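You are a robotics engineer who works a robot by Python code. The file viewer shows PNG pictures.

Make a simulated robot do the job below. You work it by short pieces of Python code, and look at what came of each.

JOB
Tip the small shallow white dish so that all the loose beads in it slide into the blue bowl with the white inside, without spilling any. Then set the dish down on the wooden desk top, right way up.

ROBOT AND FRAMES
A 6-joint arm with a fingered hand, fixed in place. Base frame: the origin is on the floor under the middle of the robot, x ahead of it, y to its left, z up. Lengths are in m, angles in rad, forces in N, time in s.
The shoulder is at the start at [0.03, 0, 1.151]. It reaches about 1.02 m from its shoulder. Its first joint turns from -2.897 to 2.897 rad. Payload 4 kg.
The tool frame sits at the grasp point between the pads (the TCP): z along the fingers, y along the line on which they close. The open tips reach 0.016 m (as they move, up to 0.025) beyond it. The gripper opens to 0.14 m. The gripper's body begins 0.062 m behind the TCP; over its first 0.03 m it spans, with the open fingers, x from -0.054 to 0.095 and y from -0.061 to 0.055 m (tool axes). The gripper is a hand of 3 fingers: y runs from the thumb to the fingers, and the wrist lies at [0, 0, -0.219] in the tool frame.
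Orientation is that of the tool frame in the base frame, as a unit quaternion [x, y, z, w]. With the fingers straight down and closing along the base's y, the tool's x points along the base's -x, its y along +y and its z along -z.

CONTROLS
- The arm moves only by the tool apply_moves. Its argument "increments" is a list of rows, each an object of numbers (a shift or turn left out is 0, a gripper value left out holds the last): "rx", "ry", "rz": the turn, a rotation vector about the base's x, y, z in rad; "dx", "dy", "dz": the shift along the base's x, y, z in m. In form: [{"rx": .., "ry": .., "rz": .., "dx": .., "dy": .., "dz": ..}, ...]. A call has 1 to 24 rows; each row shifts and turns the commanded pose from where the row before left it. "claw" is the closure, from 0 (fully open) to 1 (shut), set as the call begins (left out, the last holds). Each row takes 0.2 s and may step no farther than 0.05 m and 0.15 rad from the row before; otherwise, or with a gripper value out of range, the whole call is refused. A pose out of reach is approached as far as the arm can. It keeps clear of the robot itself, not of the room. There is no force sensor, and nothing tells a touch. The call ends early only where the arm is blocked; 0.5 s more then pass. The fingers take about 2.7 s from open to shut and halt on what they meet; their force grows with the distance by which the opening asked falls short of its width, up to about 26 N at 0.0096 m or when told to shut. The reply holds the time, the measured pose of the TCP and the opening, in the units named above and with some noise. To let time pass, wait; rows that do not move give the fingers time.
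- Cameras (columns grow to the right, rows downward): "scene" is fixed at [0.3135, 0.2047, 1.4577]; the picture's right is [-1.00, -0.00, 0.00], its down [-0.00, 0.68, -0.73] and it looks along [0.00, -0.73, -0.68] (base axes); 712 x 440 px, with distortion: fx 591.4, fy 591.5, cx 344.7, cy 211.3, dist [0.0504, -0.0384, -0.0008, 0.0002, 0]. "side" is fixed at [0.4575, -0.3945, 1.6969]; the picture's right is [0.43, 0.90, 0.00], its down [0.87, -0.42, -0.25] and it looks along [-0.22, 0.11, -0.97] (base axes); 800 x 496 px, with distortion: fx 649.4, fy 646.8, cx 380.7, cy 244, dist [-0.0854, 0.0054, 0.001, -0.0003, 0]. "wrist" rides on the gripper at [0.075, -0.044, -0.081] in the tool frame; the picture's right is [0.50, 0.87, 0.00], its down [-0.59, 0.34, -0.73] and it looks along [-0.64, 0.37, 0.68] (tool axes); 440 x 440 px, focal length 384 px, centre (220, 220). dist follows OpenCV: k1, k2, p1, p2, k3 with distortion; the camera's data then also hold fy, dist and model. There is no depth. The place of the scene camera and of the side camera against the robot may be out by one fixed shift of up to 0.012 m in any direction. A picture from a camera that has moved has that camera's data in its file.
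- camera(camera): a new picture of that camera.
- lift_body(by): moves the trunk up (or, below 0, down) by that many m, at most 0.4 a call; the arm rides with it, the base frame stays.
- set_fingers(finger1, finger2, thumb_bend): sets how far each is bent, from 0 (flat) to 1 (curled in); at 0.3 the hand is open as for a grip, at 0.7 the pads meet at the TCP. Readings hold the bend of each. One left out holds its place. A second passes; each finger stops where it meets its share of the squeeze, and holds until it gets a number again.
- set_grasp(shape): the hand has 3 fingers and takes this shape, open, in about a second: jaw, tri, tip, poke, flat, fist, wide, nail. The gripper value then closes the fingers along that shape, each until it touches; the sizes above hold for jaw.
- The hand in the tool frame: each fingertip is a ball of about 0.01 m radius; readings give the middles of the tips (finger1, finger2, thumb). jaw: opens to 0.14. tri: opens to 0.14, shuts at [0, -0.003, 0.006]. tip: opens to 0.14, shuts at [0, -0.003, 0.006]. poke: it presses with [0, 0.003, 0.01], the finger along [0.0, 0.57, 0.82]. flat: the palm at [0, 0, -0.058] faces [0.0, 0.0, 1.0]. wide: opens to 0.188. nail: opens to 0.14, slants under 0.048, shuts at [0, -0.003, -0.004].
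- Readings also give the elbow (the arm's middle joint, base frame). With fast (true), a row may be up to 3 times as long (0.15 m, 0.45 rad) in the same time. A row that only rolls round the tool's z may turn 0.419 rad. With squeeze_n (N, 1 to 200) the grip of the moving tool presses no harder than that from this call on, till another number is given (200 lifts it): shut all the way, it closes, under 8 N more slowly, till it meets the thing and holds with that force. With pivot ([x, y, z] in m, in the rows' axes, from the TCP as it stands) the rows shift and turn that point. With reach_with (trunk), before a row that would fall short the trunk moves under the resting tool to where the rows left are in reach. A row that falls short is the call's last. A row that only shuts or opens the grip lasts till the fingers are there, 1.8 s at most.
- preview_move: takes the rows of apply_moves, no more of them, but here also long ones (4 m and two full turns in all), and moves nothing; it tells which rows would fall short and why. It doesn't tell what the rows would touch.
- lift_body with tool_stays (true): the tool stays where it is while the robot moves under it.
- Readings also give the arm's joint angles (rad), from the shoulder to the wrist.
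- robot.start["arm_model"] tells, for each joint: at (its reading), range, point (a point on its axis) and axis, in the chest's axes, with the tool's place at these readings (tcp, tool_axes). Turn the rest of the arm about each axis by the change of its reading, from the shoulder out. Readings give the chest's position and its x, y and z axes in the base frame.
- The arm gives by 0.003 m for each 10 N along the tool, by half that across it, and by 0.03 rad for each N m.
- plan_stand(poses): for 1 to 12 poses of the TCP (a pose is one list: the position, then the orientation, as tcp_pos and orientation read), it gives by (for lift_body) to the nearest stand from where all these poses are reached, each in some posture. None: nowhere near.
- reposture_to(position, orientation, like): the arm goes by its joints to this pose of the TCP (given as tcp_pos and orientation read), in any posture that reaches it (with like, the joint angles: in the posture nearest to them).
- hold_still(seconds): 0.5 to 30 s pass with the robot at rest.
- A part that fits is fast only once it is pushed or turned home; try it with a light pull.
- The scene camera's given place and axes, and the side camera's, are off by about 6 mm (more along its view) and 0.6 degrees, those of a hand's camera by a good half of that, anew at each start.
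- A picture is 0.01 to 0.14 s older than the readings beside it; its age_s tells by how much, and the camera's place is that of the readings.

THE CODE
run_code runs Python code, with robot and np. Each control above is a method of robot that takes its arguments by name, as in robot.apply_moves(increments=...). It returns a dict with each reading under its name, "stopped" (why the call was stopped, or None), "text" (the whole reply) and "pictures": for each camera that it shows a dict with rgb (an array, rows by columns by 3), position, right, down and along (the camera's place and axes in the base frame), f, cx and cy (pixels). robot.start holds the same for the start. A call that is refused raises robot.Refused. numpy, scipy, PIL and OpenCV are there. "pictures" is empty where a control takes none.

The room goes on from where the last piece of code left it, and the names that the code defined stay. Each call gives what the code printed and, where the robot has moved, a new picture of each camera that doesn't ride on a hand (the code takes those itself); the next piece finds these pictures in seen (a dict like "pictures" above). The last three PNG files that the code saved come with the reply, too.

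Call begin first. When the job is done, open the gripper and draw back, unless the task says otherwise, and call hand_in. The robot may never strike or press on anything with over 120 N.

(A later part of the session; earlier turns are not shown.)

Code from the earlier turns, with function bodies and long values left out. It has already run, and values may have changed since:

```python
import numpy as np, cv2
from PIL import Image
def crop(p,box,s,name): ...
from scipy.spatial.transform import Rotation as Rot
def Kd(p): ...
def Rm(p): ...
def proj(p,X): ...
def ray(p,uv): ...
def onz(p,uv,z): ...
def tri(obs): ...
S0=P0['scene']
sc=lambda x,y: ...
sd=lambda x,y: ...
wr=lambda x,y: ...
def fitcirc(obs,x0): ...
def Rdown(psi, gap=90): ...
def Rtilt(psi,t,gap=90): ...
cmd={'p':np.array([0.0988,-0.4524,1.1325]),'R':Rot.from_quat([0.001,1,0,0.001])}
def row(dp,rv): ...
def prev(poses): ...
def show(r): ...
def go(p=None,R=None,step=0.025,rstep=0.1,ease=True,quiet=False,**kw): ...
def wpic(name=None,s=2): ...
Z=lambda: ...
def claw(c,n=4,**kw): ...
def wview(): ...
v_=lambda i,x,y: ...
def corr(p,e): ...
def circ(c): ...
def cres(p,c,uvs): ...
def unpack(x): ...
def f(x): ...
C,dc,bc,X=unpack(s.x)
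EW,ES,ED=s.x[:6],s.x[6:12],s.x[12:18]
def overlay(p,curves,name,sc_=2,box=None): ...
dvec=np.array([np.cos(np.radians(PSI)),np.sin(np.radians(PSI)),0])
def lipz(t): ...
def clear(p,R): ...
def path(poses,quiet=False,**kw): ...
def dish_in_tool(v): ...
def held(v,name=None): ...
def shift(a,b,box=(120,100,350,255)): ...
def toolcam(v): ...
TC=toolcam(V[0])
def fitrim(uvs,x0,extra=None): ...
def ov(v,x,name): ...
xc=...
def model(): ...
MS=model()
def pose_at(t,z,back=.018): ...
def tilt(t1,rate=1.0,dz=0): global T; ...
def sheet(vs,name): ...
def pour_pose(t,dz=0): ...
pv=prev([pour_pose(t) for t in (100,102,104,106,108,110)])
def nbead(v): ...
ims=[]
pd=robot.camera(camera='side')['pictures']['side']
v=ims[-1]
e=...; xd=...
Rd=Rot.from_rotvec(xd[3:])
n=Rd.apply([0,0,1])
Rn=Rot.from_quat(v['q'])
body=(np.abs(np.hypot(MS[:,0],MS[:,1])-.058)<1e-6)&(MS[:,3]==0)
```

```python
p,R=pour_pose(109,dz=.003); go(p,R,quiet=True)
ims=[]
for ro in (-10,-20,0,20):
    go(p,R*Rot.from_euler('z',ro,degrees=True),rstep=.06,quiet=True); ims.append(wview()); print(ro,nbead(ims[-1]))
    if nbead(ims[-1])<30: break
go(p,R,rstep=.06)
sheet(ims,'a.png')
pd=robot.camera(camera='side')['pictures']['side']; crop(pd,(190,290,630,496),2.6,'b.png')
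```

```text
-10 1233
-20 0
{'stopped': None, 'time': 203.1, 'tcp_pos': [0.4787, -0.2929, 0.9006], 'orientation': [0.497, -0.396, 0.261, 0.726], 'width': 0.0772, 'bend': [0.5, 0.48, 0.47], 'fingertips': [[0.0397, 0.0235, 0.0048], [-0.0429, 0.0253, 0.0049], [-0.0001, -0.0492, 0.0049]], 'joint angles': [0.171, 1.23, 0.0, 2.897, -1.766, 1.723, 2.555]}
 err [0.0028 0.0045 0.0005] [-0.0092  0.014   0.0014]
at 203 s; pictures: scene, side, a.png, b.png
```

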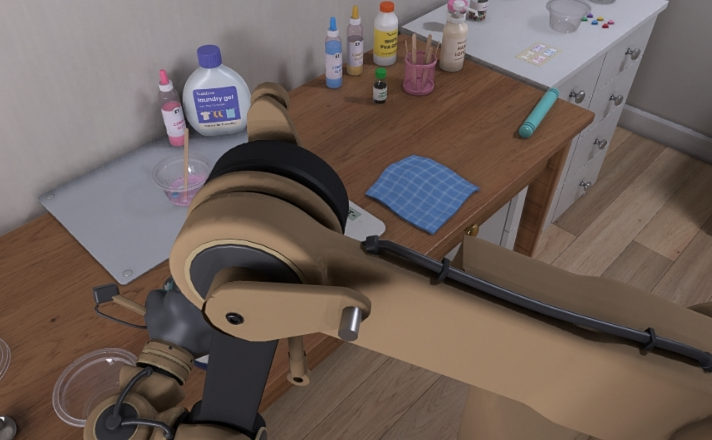

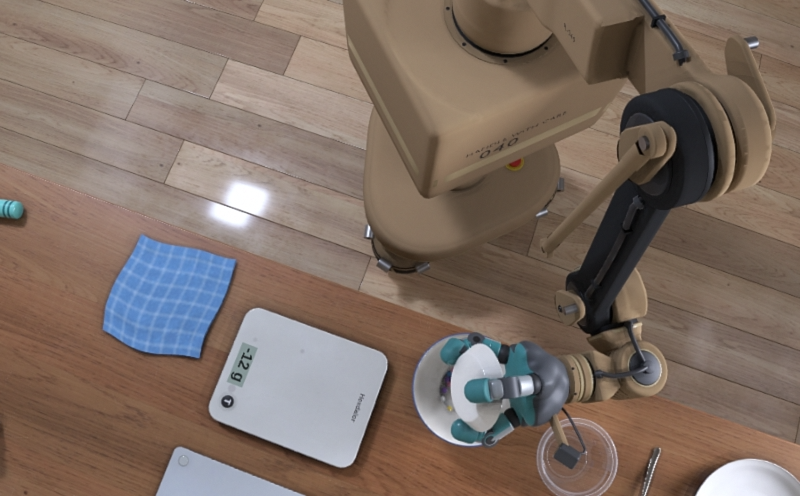

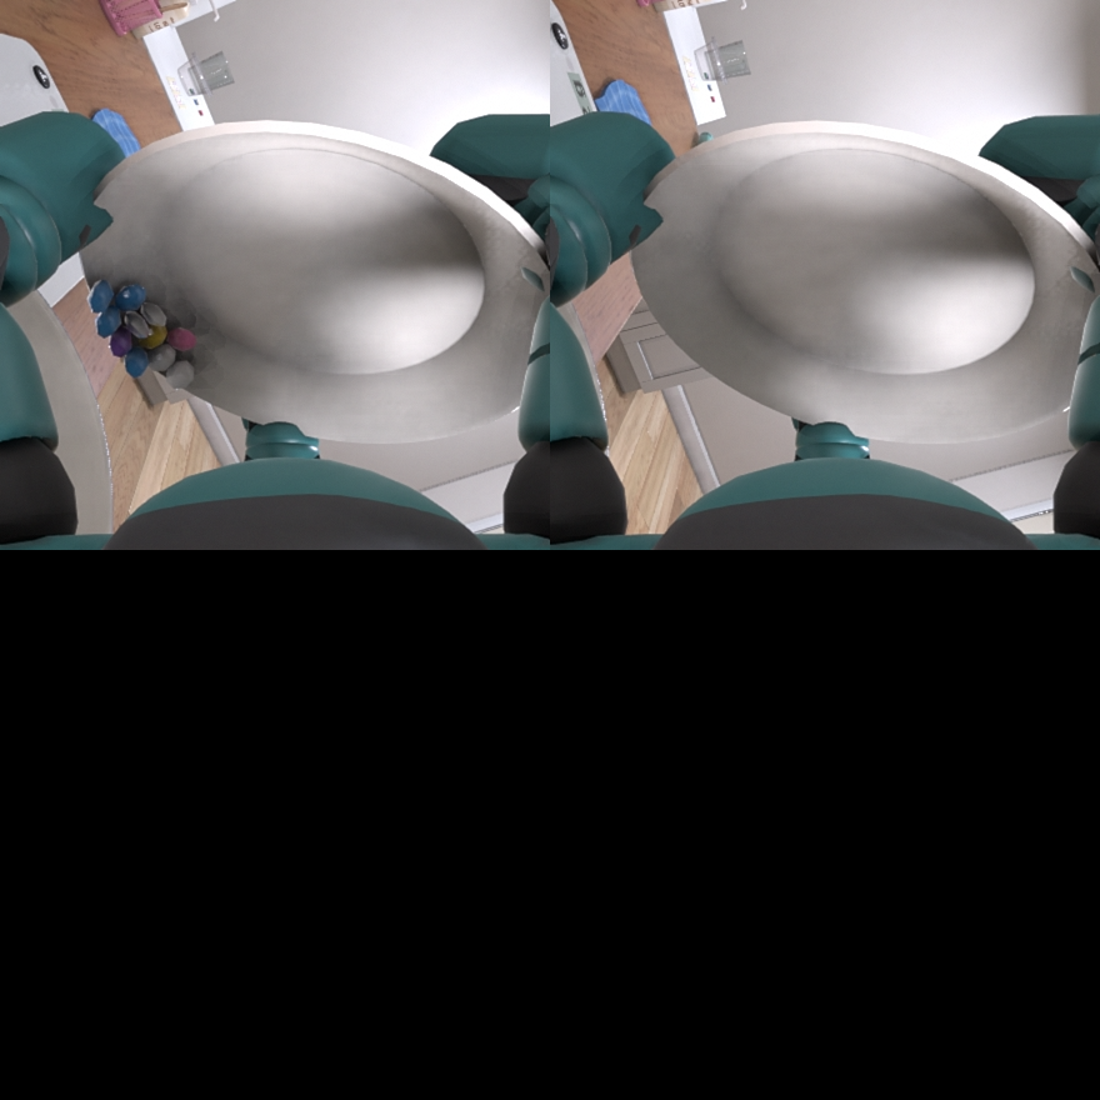

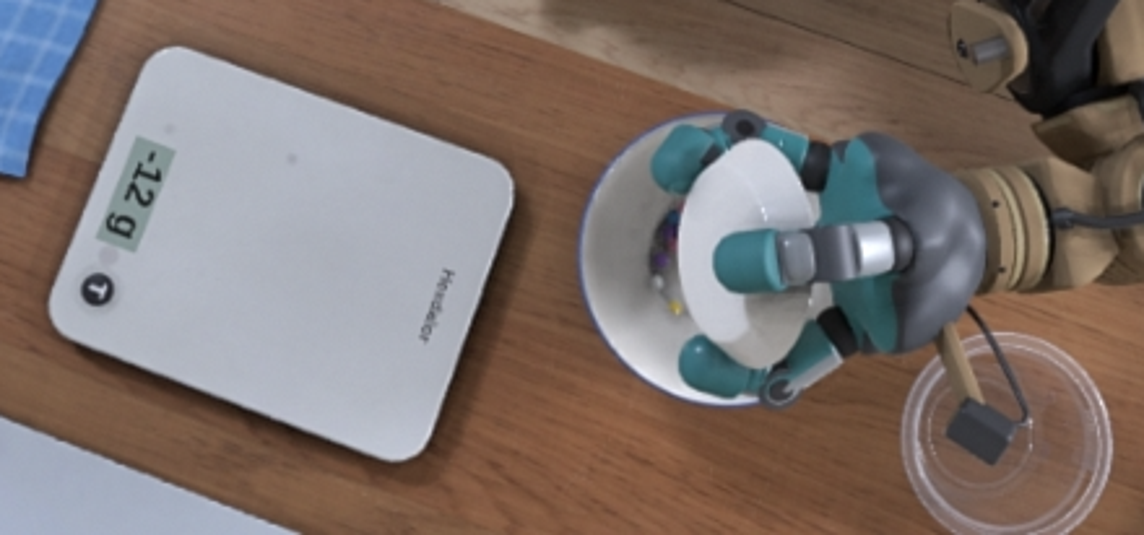

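```python
T=109
tilt(0,3.0,dz=.012)
go(cmd['p']+[0,0,.04],quiet=True)
v7=wview(); ov(v7,xd,'a.png')
xs=np.arange(-.15,.95,.001); ys=np.arange(0.05,-1.05,-.001); XX,YY=np.meshgrid(xs,ys)
U=proj(C['S'],np.c_[XX.ravel(),YY.ravel(),np.full(XX.size,.743)]).astype(np.float32).reshape(*XX.shape,2)
top=cv2.remap(S0['rgb'],U[...,0],U[...,1],cv2.INTER_CUBIC)
for x in np.arange(-.1,.95,.1):
    i=int(round((x+.15)*1000)); cv2.line(top,(i,0),(i,1099),(255,255,0),1); cv2.putText(top,'%.1f'%x,(i+2,14),0,.5,(255,255,255))
for y in np.arange(0,-1.05,-.1):
    j=int(round((.05-y)*1000)); cv2.line(top,(0,j),(1099,j),(255,255,0),1); cv2.putText(top,'%.1f'%y,(2,j-2),0,.5,(255,255,255))
Image.fromarray(top).save('b.png')
```

```text
t 211.5 err [0.0016 0.0035 0.0009] [-0.0146 -0.0024  0.0088] [0.73, 0.707, 0.0, 2.534, 0.164, 1.504, 2.318] 0.0772
at 213 s; pictures: scene, side, a.png, b.png
```

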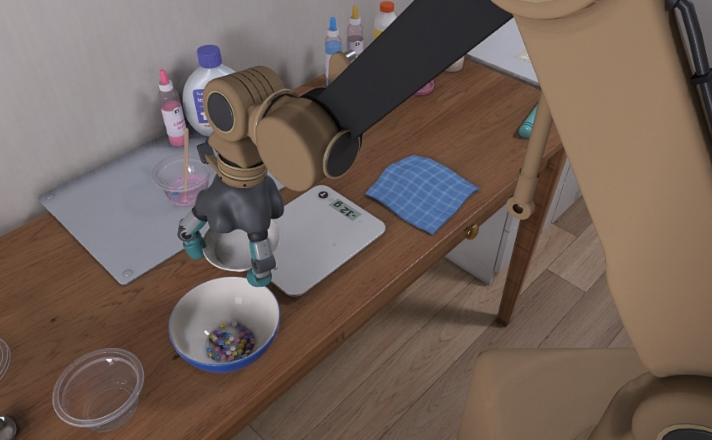

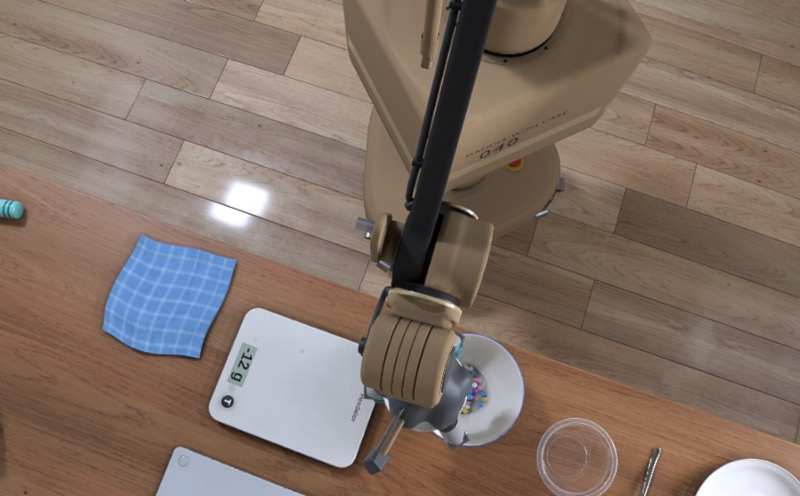

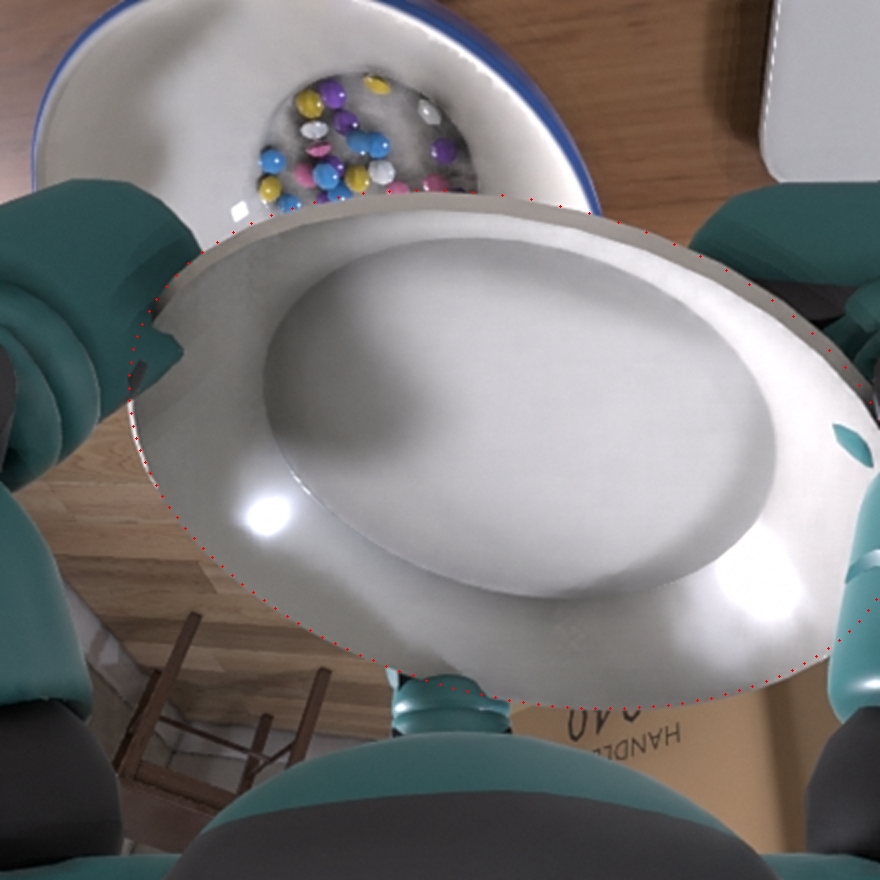

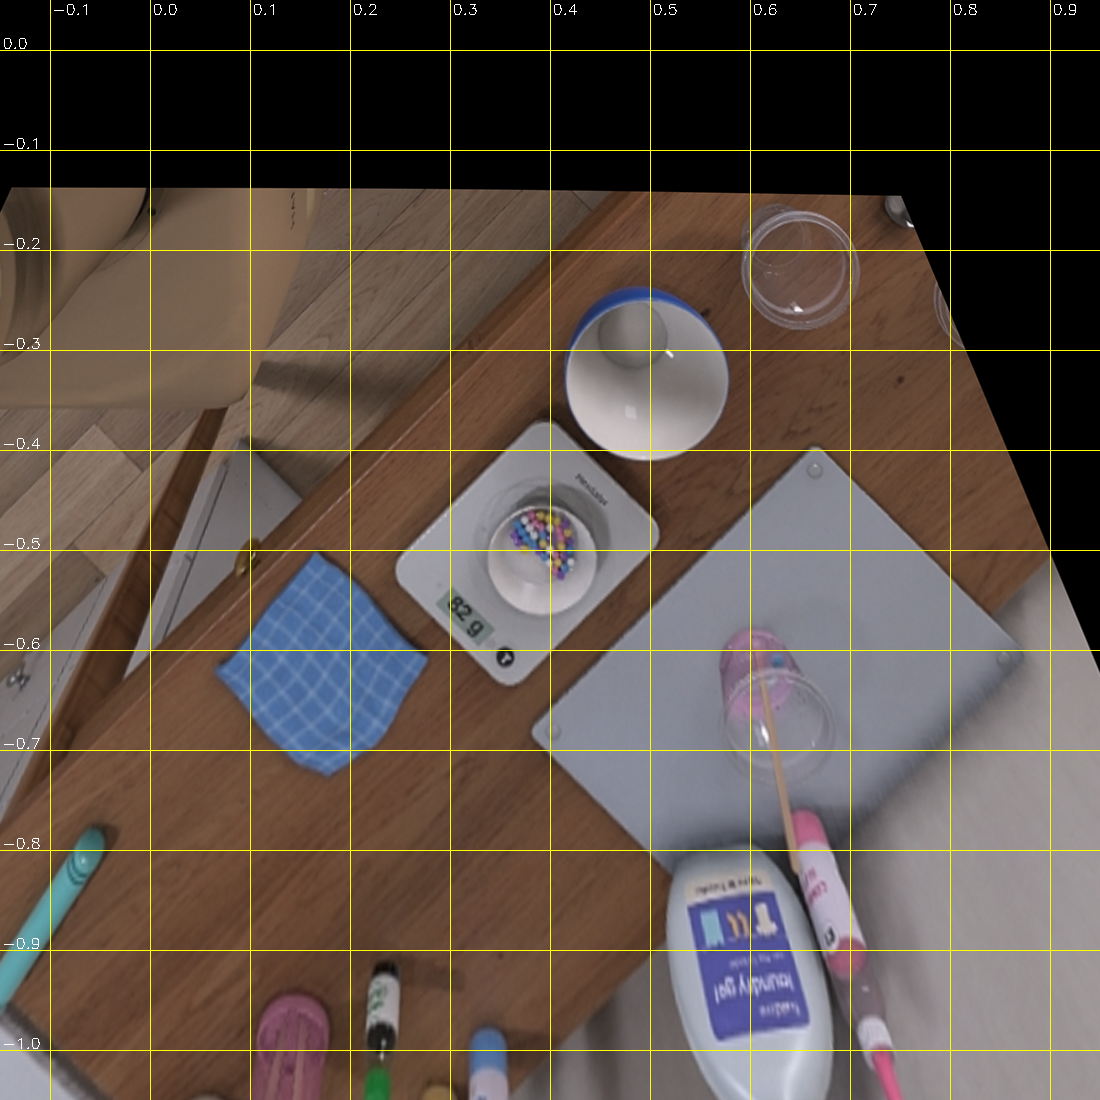

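```python
r=robot.hold_still(seconds=.5); cmd['p']=np.array(r['tcp_pos']); cmd['R']=Rot.from_quat(r['orientation'])
SP=np.array([.29,-.765]); RS=Rdown(-175)
pv=prev([([*SP,.88],RS),([*SP,.76],RS)]); print(pv['text'])
if 'every row is in reach' in pv['text']:
    go([*SP,.88],RS,step=.025)
    A1=wview()
    go([*SP,.80],RS,step=.012)
    A2=wview()
    sheet([A1,A2],'a.png')
```

```text
would fall short: row 1, 2 (row 1: joint 2 at its end (1 is at the shoulder); short by 0.012 m and 0.0 rad; no clear posture reaches the last pose from here; it does with the tool turned by [-0.332, -0.401, 0.0] rad about the base axes; with reach_with the robot looks for a place from which the rows are in reach)
fingertips at the last pose, as now bent (base frame): [[0.27, -0.807, 0.757], [0.261, -0.725, 0.757], [0.338, -0.761, 0.757]]
at 214 s; pictures: scene, side
```

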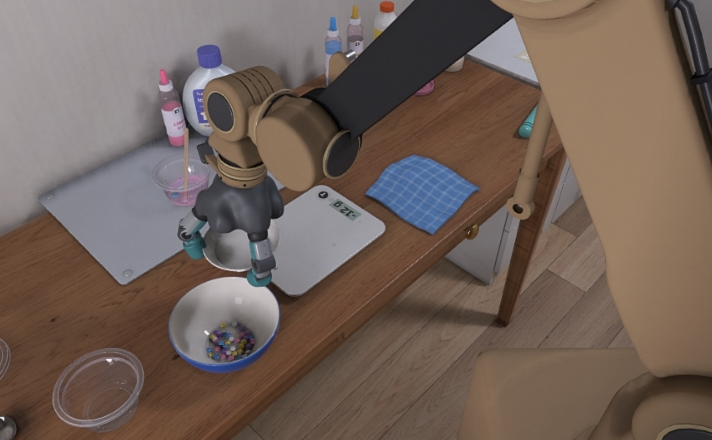

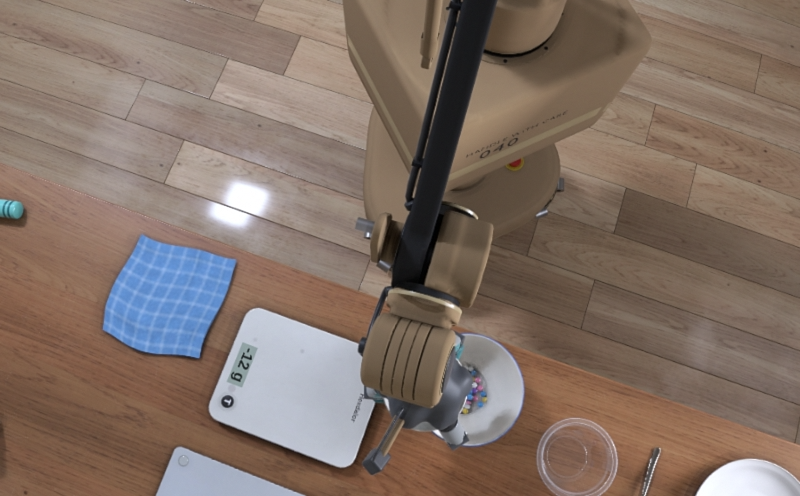

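```python
SP=np.array([.68,-.312]); RS=Rdown(-125)
pv=prev([([*SP,.89],RS),([*SP,.758],RS)]); print(pv['text'])
if 'every row is in reach' in pv['text']:
    go([*SP,.89],RS,step=.02)
    A1=wview()
    go([*SP,.81],RS,step=.012)
    A2=wview()
    sheet([A1,A2],'a.png')
```

```text
every row is in reach
fingertips at the last pose, as now bent (base frame): [[0.699, -0.354, 0.755], [0.63, -0.308, 0.755], [0.707, -0.272, 0.755]]
{'stopped': None, 'time': 217.5, 'tcp_pos': [0.6786, -0.3124, 0.8918], 'orientation': [0.954, -0.301, 0.001, -0.002], 'width': 0.0771, 'bend': [0.5, 0.48, 0.48], 'fingertips': [[0.0405, 0.0231, 0.0035], [-0.0429, 0.0253, 0.0049], [-0.0001, -0.0492, 0.0049]], 'joint angles': [0.449, 1.037, 0.0, 1.991, 0.003, 1.569, 1.735]}
 err [-0.0014 -0.0004  0.0018] [ 0.0032 -0.0031 -0.0004]
{'stopped': None, 'time': 220.5, 'tcp_pos': [0.68, -0.3136, 0.8123], 'orientation': [0.953, -0.302, 0.001, -0.002], 'width': 0.0771, 'bend': [0.5, 0.48, 0.48], 'fingertips': [[0.0399, 0.0228, 0.0045], [-0.0429, 0.0253, 0.0049], [-0.0001, -0.0492, 0.0049]], 'joint angles': [0.45, 1.164, 0.0, 2.119, 0.003, 1.569, 1.735]}
 err [ 0.     -0.0016  0.0023] [ 0.0032 -0.0031 -0.0029]
at 221 s; pictures: scene, side, a.png
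```

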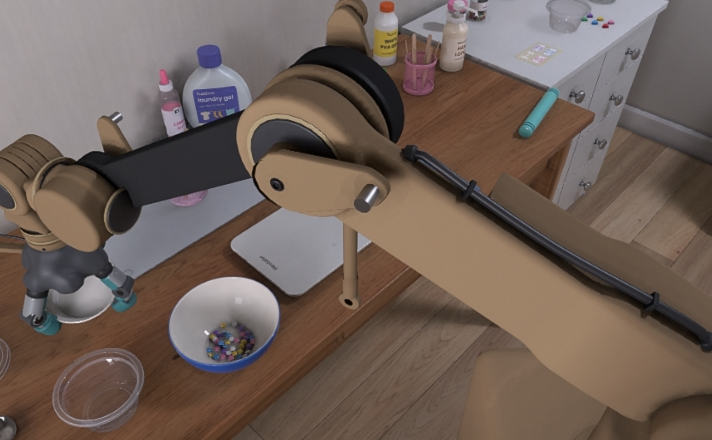

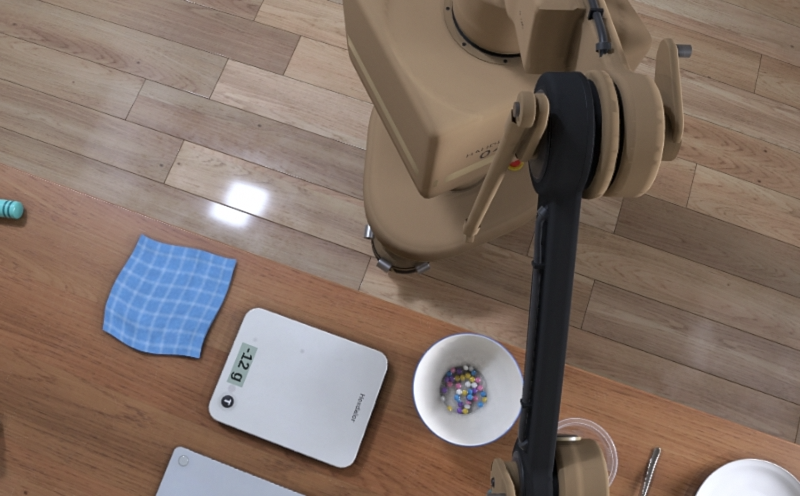

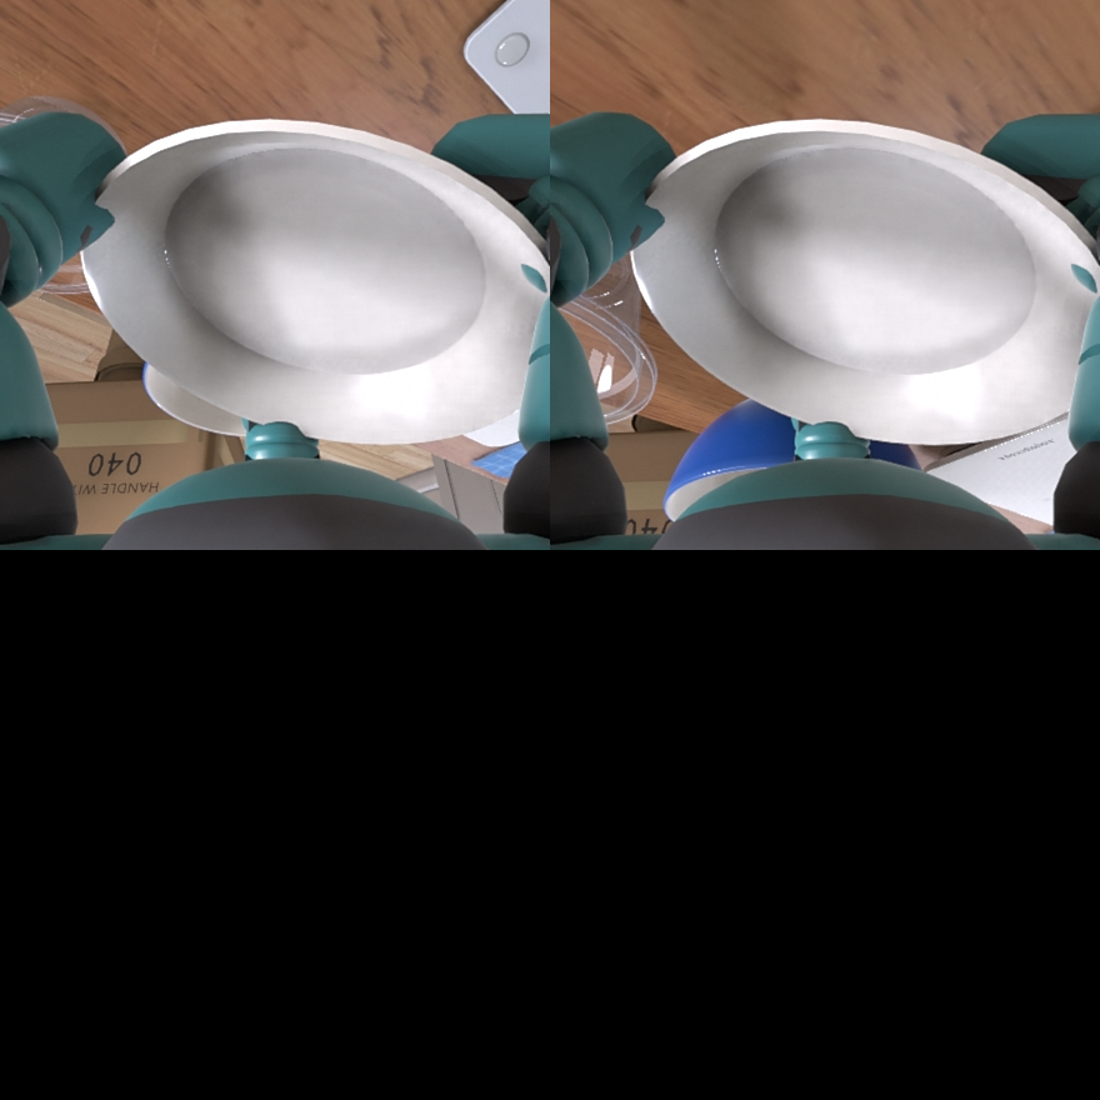

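```python
def patch(p,c,z,h=.03):
    xs=np.arange(c[0]-h,c[0]+h,.0007); ys=np.arange(c[1]-h,c[1]+h,.0007); XX,YY=np.meshgrid(xs,ys)
    U=proj(p,np.c_[XX.ravel(),YY.ravel(),np.full(XX.size,z)]).astype(np.float32).reshape(*XX.shape,2)
    g=cv2.remap(cv2.cvtColor(p['rgb'],cv2.COLOR_RGB2GRAY).astype(np.float32),U[...,0],U[...,1],cv2.INTER_LINEAR)
    g=cv2.GaussianBlur(g,(0,0),1.5)-cv2.GaussianBlur(g,(0,0),7); return (g-g.mean())/g.std()
zs=np.arange(.732,.756,.001)
for a,b,c in [(corr(A1,EW),C['W3'],(.64,-.34)),(corr(A1,EW),C['W3'],(.66,-.31)),(C['W2'],C['W3'],(.57,-.39))]:
    s_=[(patch(a,c,z,.025)*patch(b,c,z,.025)).mean() for z in zs]; print(zs[np.argmax(s_)].round(3),np.max(s_).round(2))
print(tri([(corr(A1,EW),wr(512*1.6,48*1.6)),(C['W3'],wr(163,467)),(C['W1'],wr(482,587))]))
r=go([*SP,.768],RS,step=.008)
ps=robot.camera(camera='scene')['pictures']['scene']; crop(ps,(10,240,190,400),5,'a.png')
```

```text
0.742 0.13
0.742 0.1
0.745 0.59
(array([ 0.6642, -0.4167,  0.7452]), [array([1.1, 0.2]), array([0.6, 0.3]), array([-0. , -0.3])])
{'stopped': None, 'time': 223.2, 'tcp_pos': [0.6782, -0.3114, 0.7699], 'orientation': [0.953, -0.302, 0.001, -0.002], 'width': 0.0771, 'bend': [0.5, 0.48, 0.48], 'fingertips': [[0.0399, 0.0228, 0.0045], [-0.0429, 0.0253, 0.0049], [-0.0001, -0.0492, 0.0049]], 'joint angles': [0.449, 1.237, 0.0, 2.182, 0.003, 1.569, 1.737]}
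 err [-0.0018  0.0006  0.0019] [ 0.0032 -0.0031 -0.0029]
at 223 s; pictures: scene, side, a.png
```

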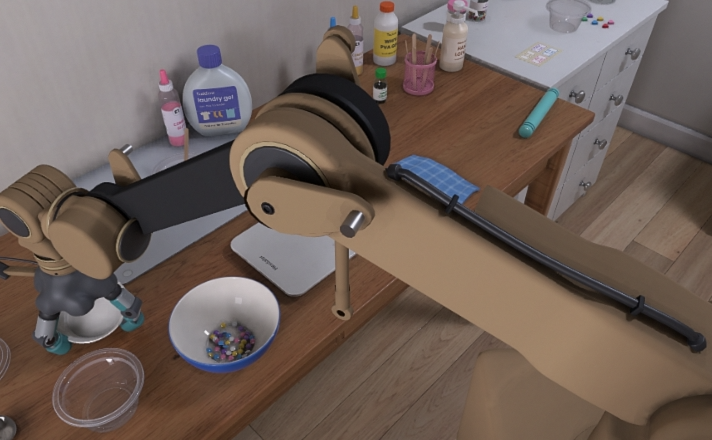

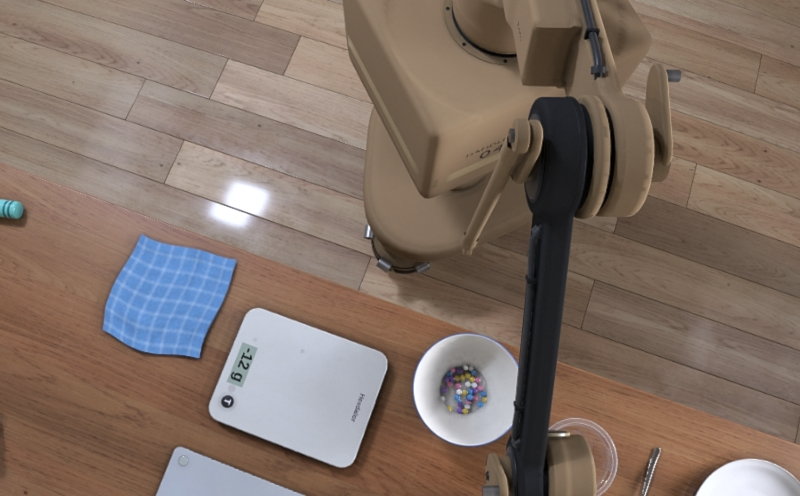

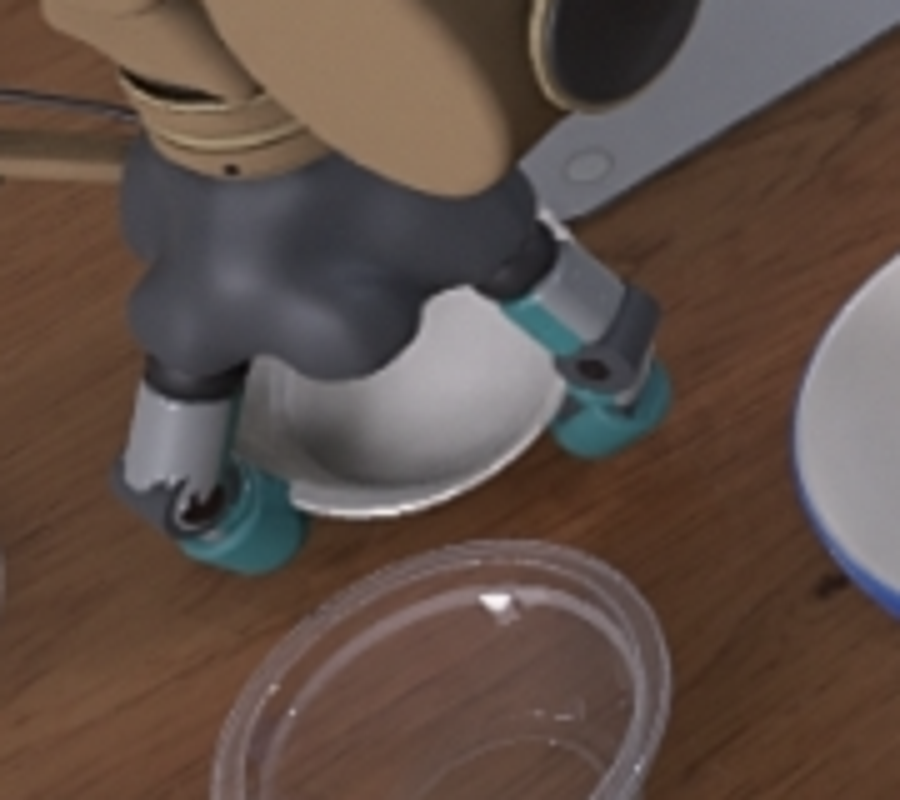

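```python
r=go([*SP,.759],RS,step=.004)
ims=[]
for i,c in enumerate(np.arange(.46,.23,-.025)):
    r=claw(float(c),n=3); print(round(c,3),r['width'],r['bend'],r['tcp_pos'])
    if i in (2,4,6,9): ims.append(wview())
sheet(ims,'a.png')
ps=robot.camera(camera='scene')['pictures']['scene']; crop(ps,(10,240,190,400),5,'b.png')
```

```text
{'stopped': None, 'time': 224.6, 'tcp_pos': [0.6789, -0.3117, 0.7611], 'orientation': [0.953, -0.302, 0.001, -0.002], 'width': 0.0771, 'bend': [0.5, 0.48, 0.48], 'fingertips': [[0.0399, 0.0228, 0.0045], [-0.0429, 0.0253, 0.0049], [-0.0001, -0.0492, 0.0049]], 'joint angles': [0.45, 1.257, 0.0, 2.19, 0.003, 1.569, 1.733]}
 err [-0.0011  0.0003  0.0021] [ 0.0032 -0.0031 -0.0029]
0.46 0.0779 [0.5, 0.48, 0.47] [0.6789, -0.3117, 0.7612]
0.435 0.0795 [0.49, 0.47, 0.47] [0.6791, -0.3122, 0.7617]
0.41 0.0812 [0.48, 0.47, 0.46] [0.6792, -0.3122, 0.7616]
0.385 0.0844 [0.48, 0.45, 0.44] [0.6792, -0.3122, 0.7616]
0.36 0.087 [0.46, 0.45, 0.43] [0.6792, -0.3122, 0.7616]
0.335 0.0931 [0.44, 0.43, 0.43] [0.6791, -0.3123, 0.7618]
0.31 0.0964 [0.43, 0.42, 0.42] [0.6791, -0.3123, 0.7618]
0.285 0.1001 [0.41, 0.41, 0.41] [0.6791, -0.3122, 0.7618]
0.26 0.1028 [0.41, 0.41, 0.4] [0.6792, -0.3123, 0.7618]
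0.235 0.1064 [0.39, 0.4, 0.39] [0.6791, -0.3122, 0.7619]
at 236 s; pictures: scene, side, a.png, b.png
```

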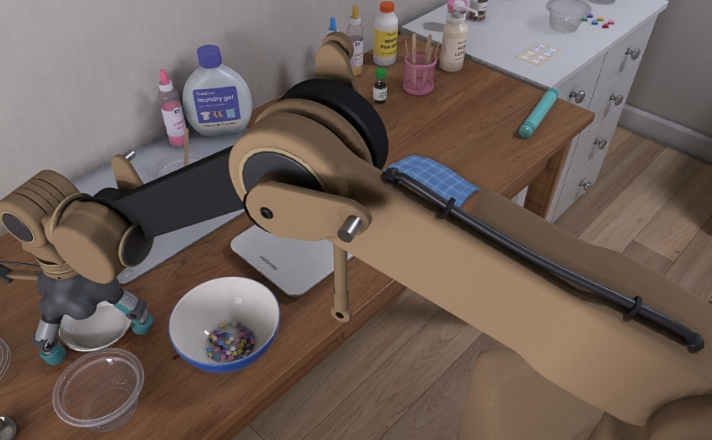

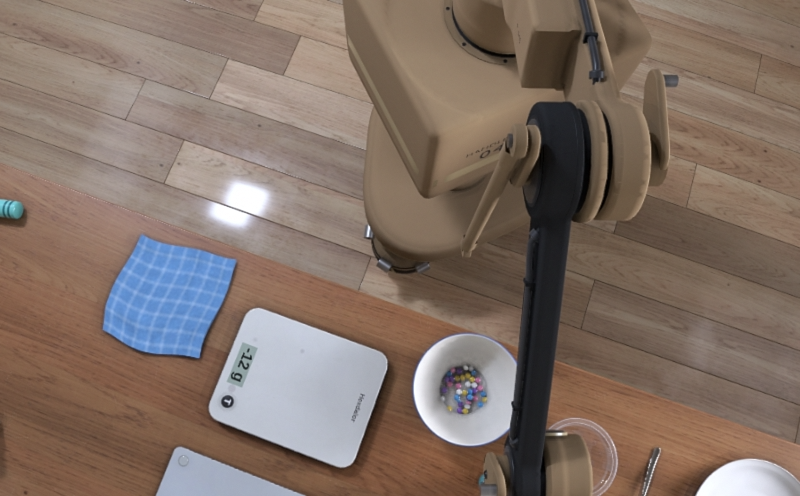

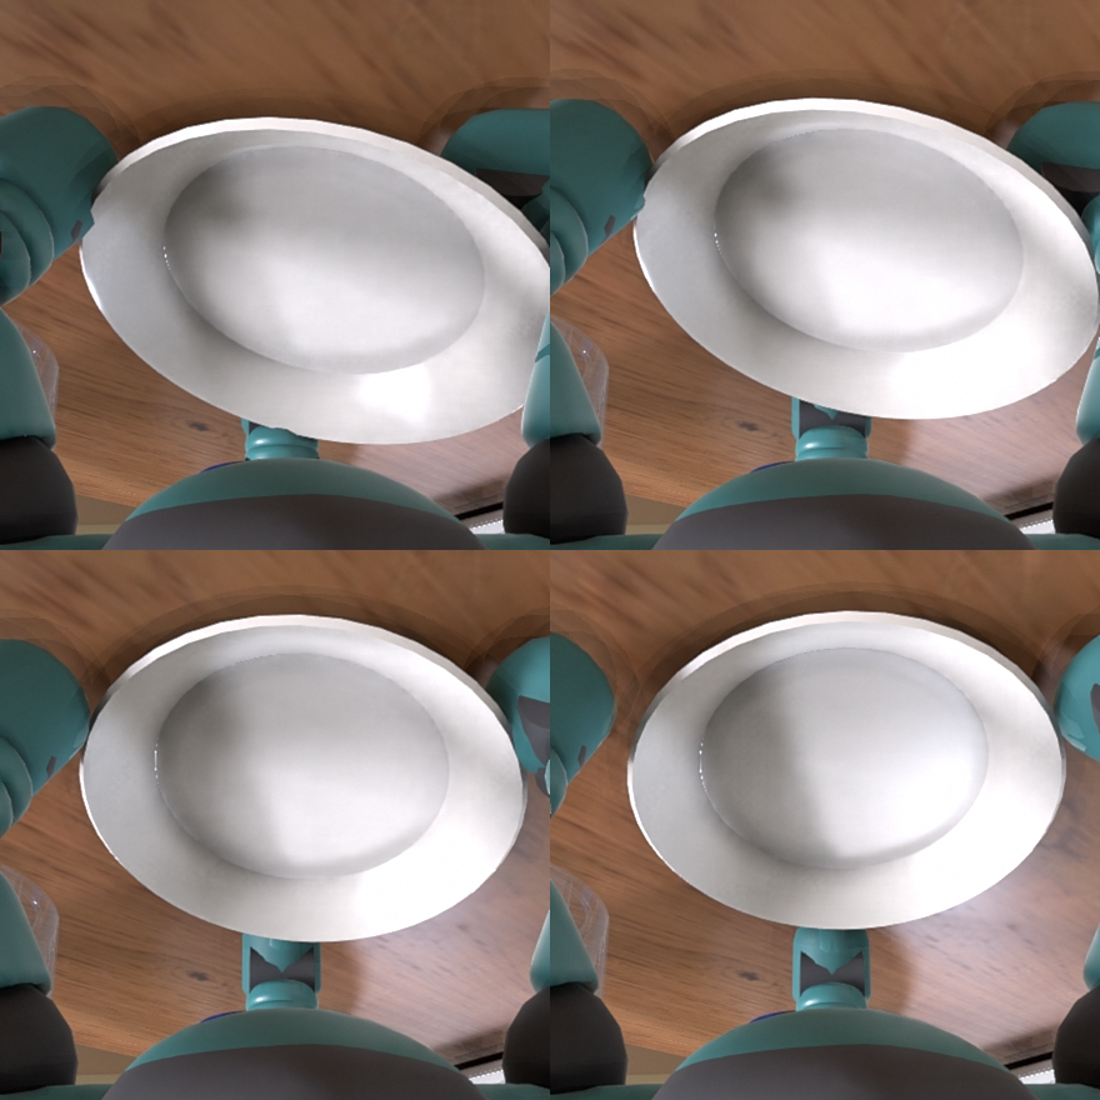

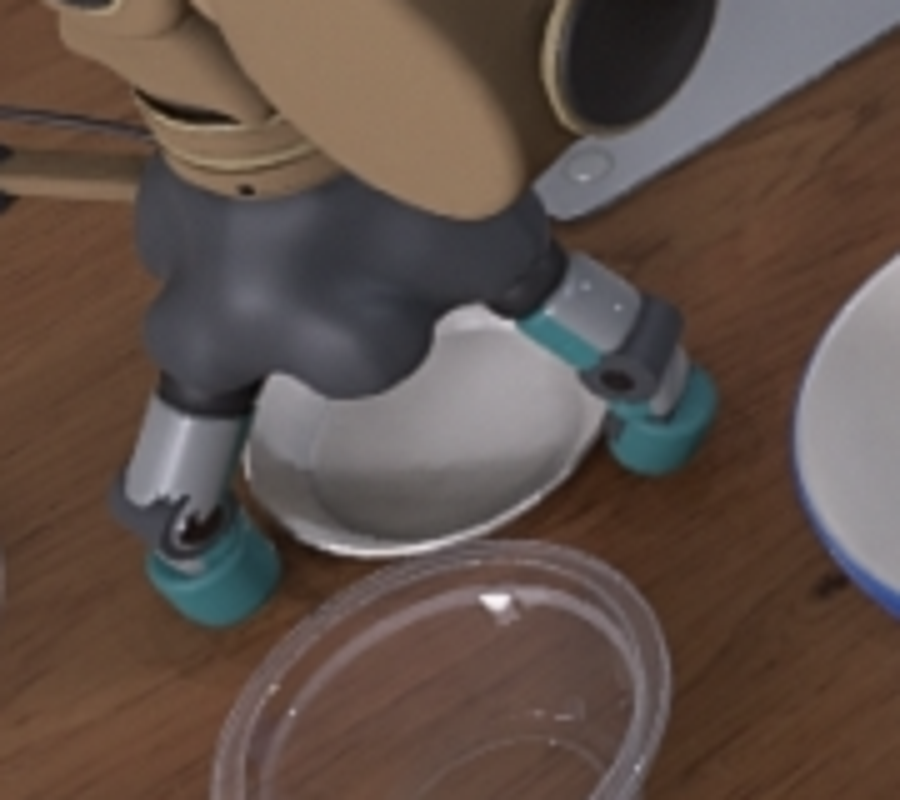

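```python
r=claw(.17,n=3); r=claw(.08,n=4); print(r['width'])
go([*SP,.80],step=.008,quiet=True)
go([*SP,.89],step=.02,quiet=True)
claw(0.0,n=3)
Vd=wview()
go([bc[0]+.02,bc[1],.89],step=.03,quiet=True)
go([bc[0]+.02,bc[1],.845],step=.015)
B1=wview()
crop(B1,(0,0,440,440),2,'a.png'); crop(Vd,(0,0,440,440),2,'b.png')
print(proj(corr(B1,EW),[bc[0],bc[1],.752]))
```

```text
0.1287
{'stopped': None, 'time': 247.9, 'tcp_pos': [0.4992, -0.2795, 0.8471], 'orientation': [0.953, -0.302, -0.002, 0.0], 'width': 0.1391, 'bend': [0.3, 0.3, 0.3], 'fingertips': [[0.0691, 0.0394, 0.0054], [-0.0698, 0.0398, 0.0048], [0.0002, -0.0812, 0.0058]], 'joint angles': [0.536, 0.731, 0.0, 2.491, -0.002, 1.576, 1.648]}
 err [ 0.0001 -0.0018  0.0021] [ 0.0012  0.0038 -0.0029]
[[226.24067152 105.08800016]]
at 248 s; pictures: scene, side, a.png, b.png
```

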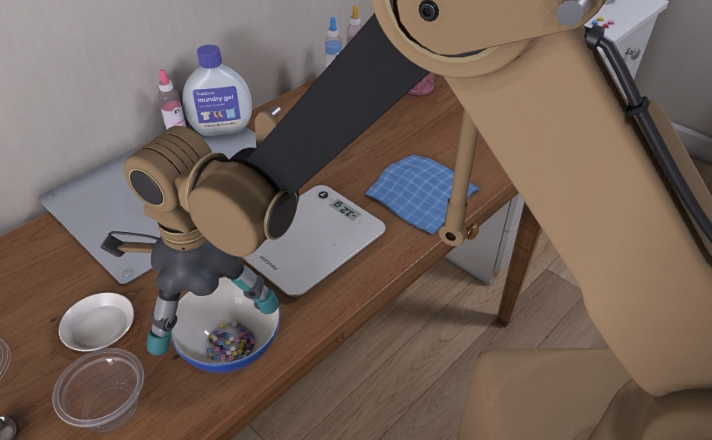

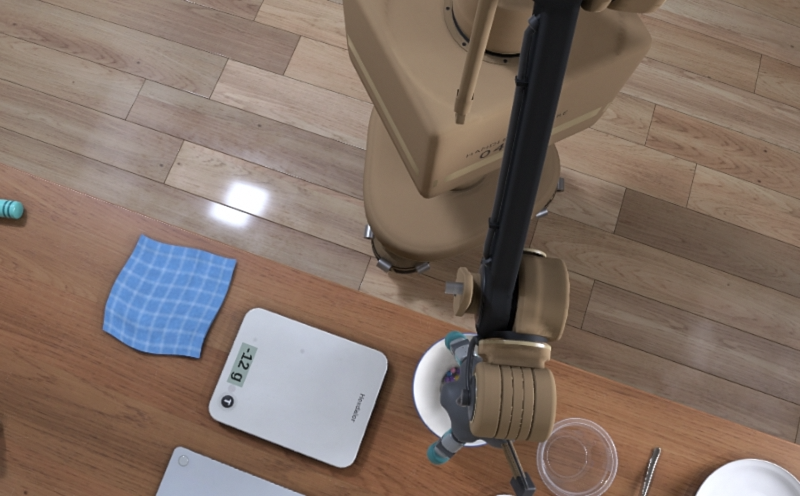

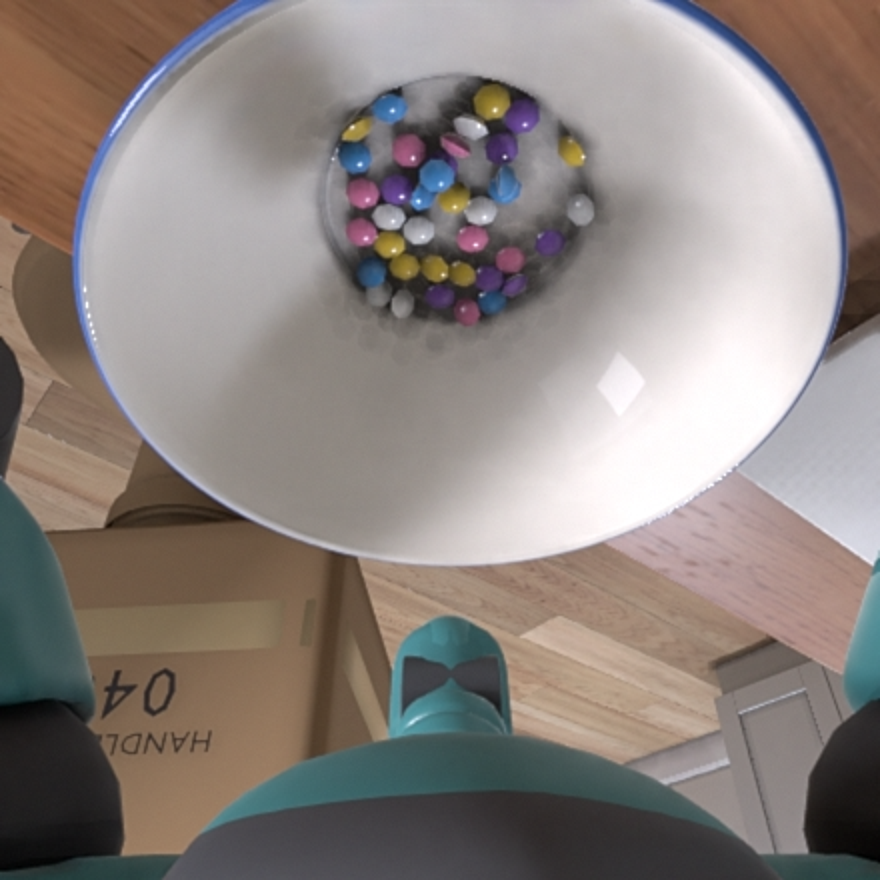

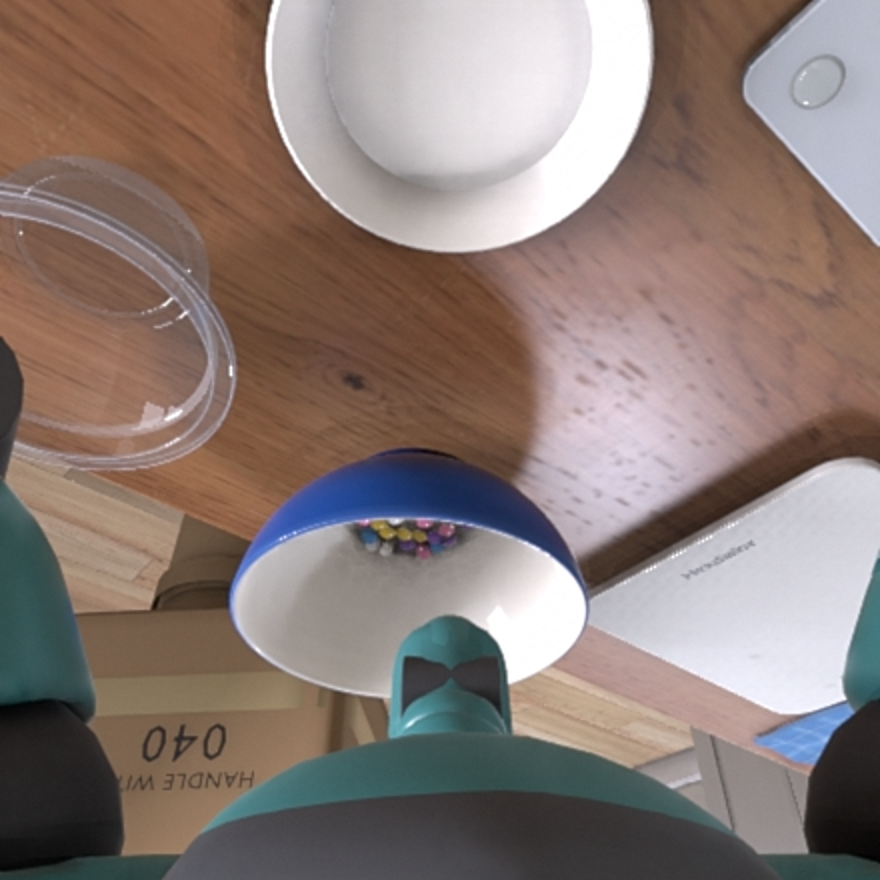

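```python
go([bc[0]+.02,bc[1],1.0],step=.03,quiet=True)
go([.15,-.45,1.08],step=.04)
robot.hold_still(seconds=2)
ps=robot.camera(camera='scene')['pictures']['scene']; pd=robot.camera(camera='side')['pictures']['side']
Image.fromarray(np.vstack([S0['rgb'][150:440,0:480],ps['rgb'][150:440,0:480]])).resize((960,1160),Image.BICUBIC).save('a.png')
crop(pd,(400,320,540,460),7,'b.png')
```

```text
{'stopped': None, 'time': 253.9, 'tcp_pos': [0.1487, -0.4515, 1.0806], 'orientation': [0.953, -0.302, -0.002, 0.0], 'width': 0.1391, 'bend': [0.3, 0.3, 0.3], 'fingertips': [[0.0691, 0.0394, 0.0054], [-0.0698, 0.0398, 0.0048], [0.0002, -0.0812, 0.0058]], 'joint angles': [1.311, 0.152, 0.0, 1.944, -0.003, 1.574, 0.873]}
 err [-0.0013 -0.0015  0.0006] [ 0.0012  0.0038 -0.0029]
at 256 s; pictures: scene, side, a.png, b.png
```

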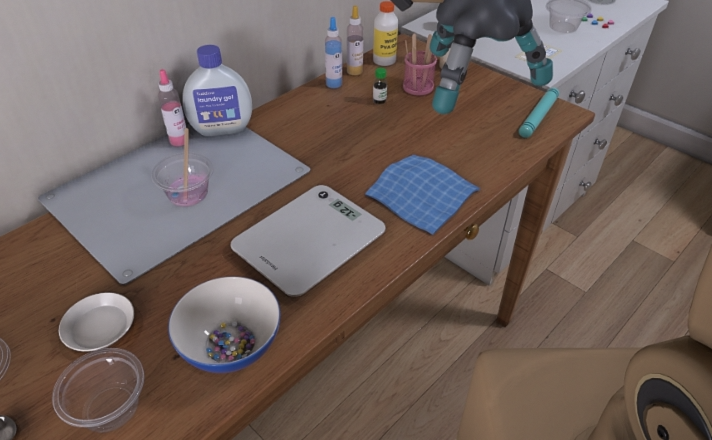

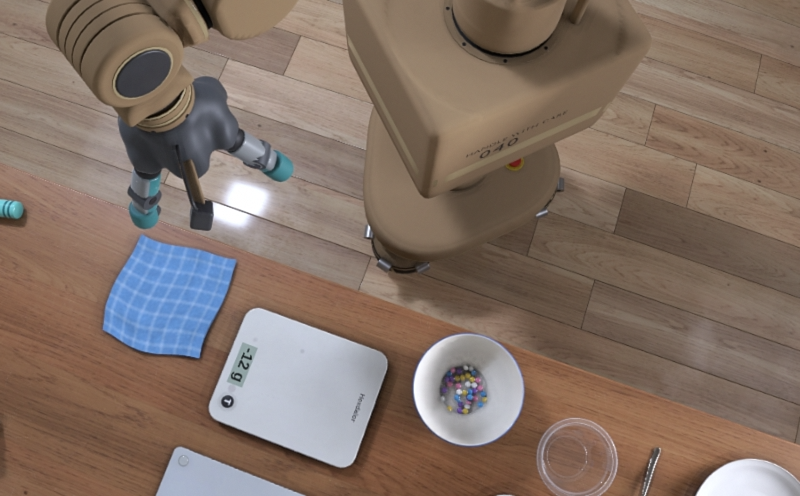

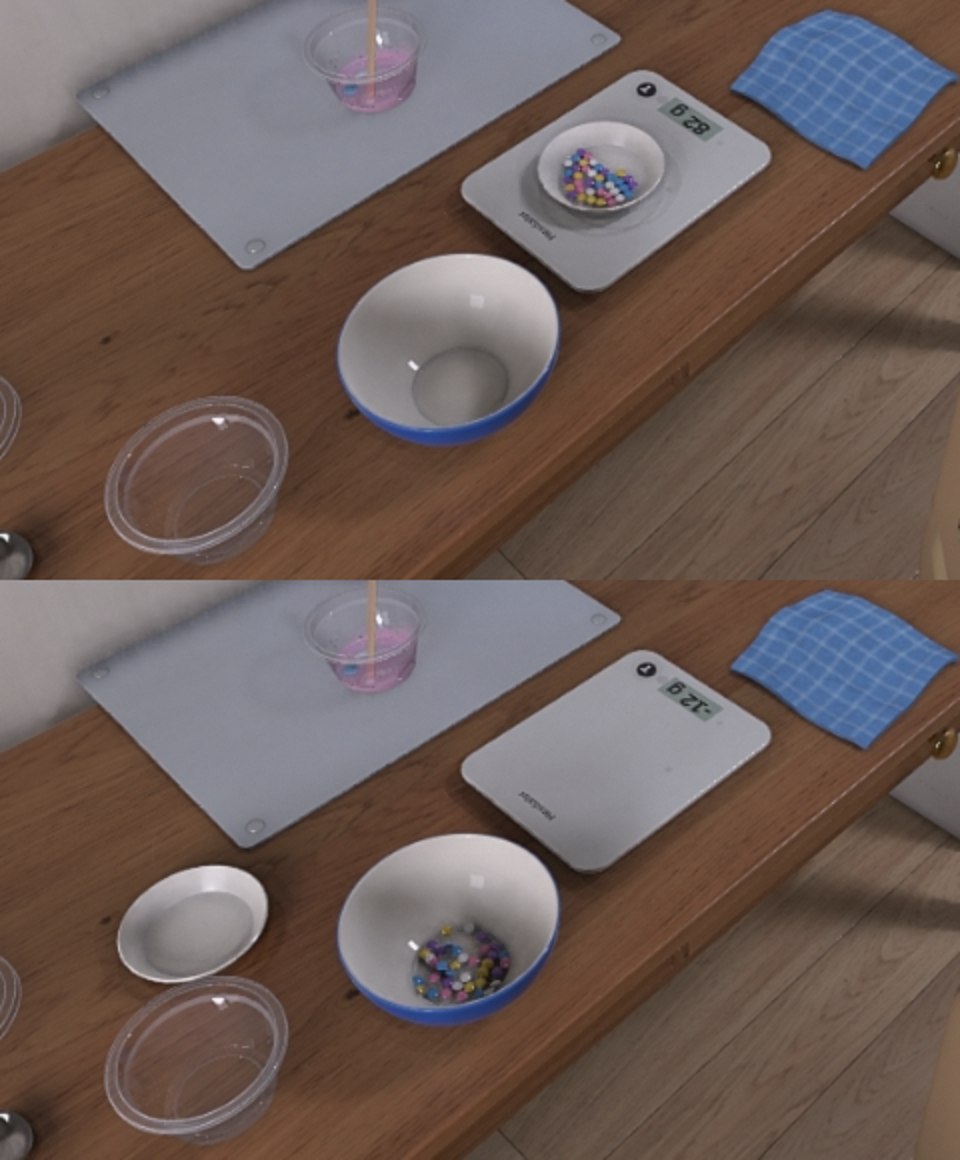

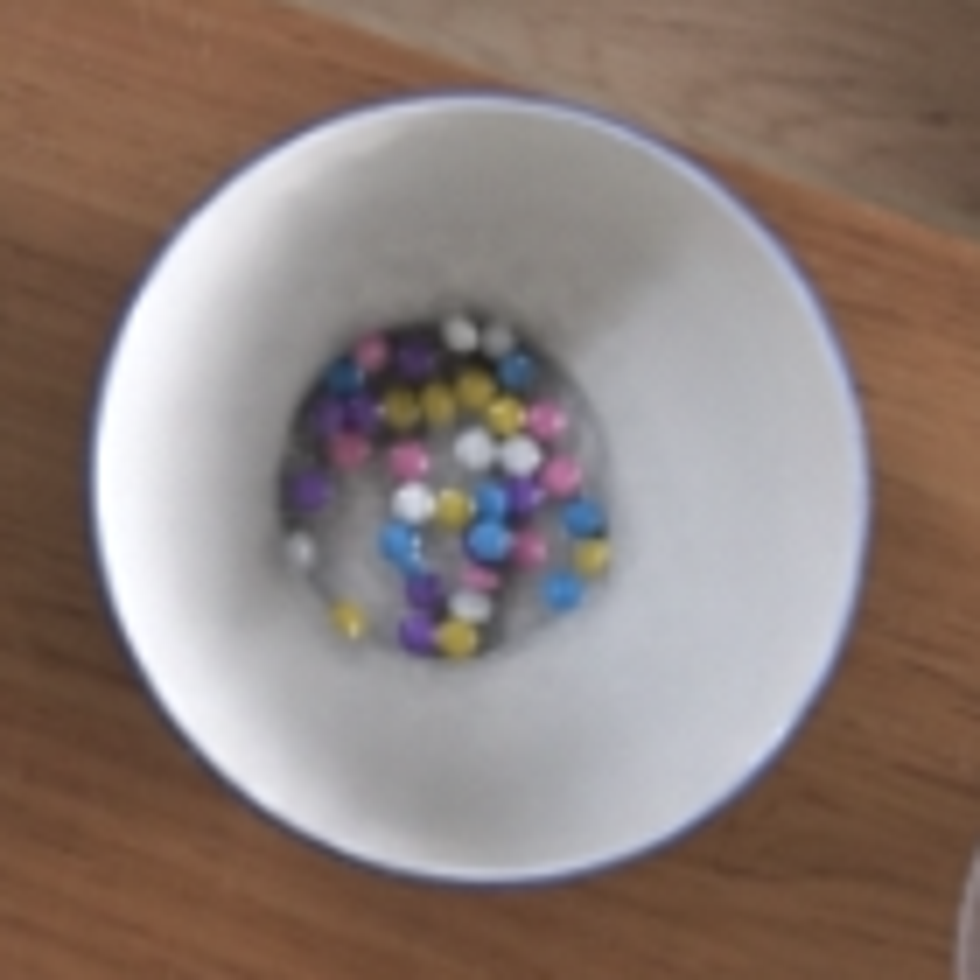

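Request:
hand_in()

```text
Handed in.
```

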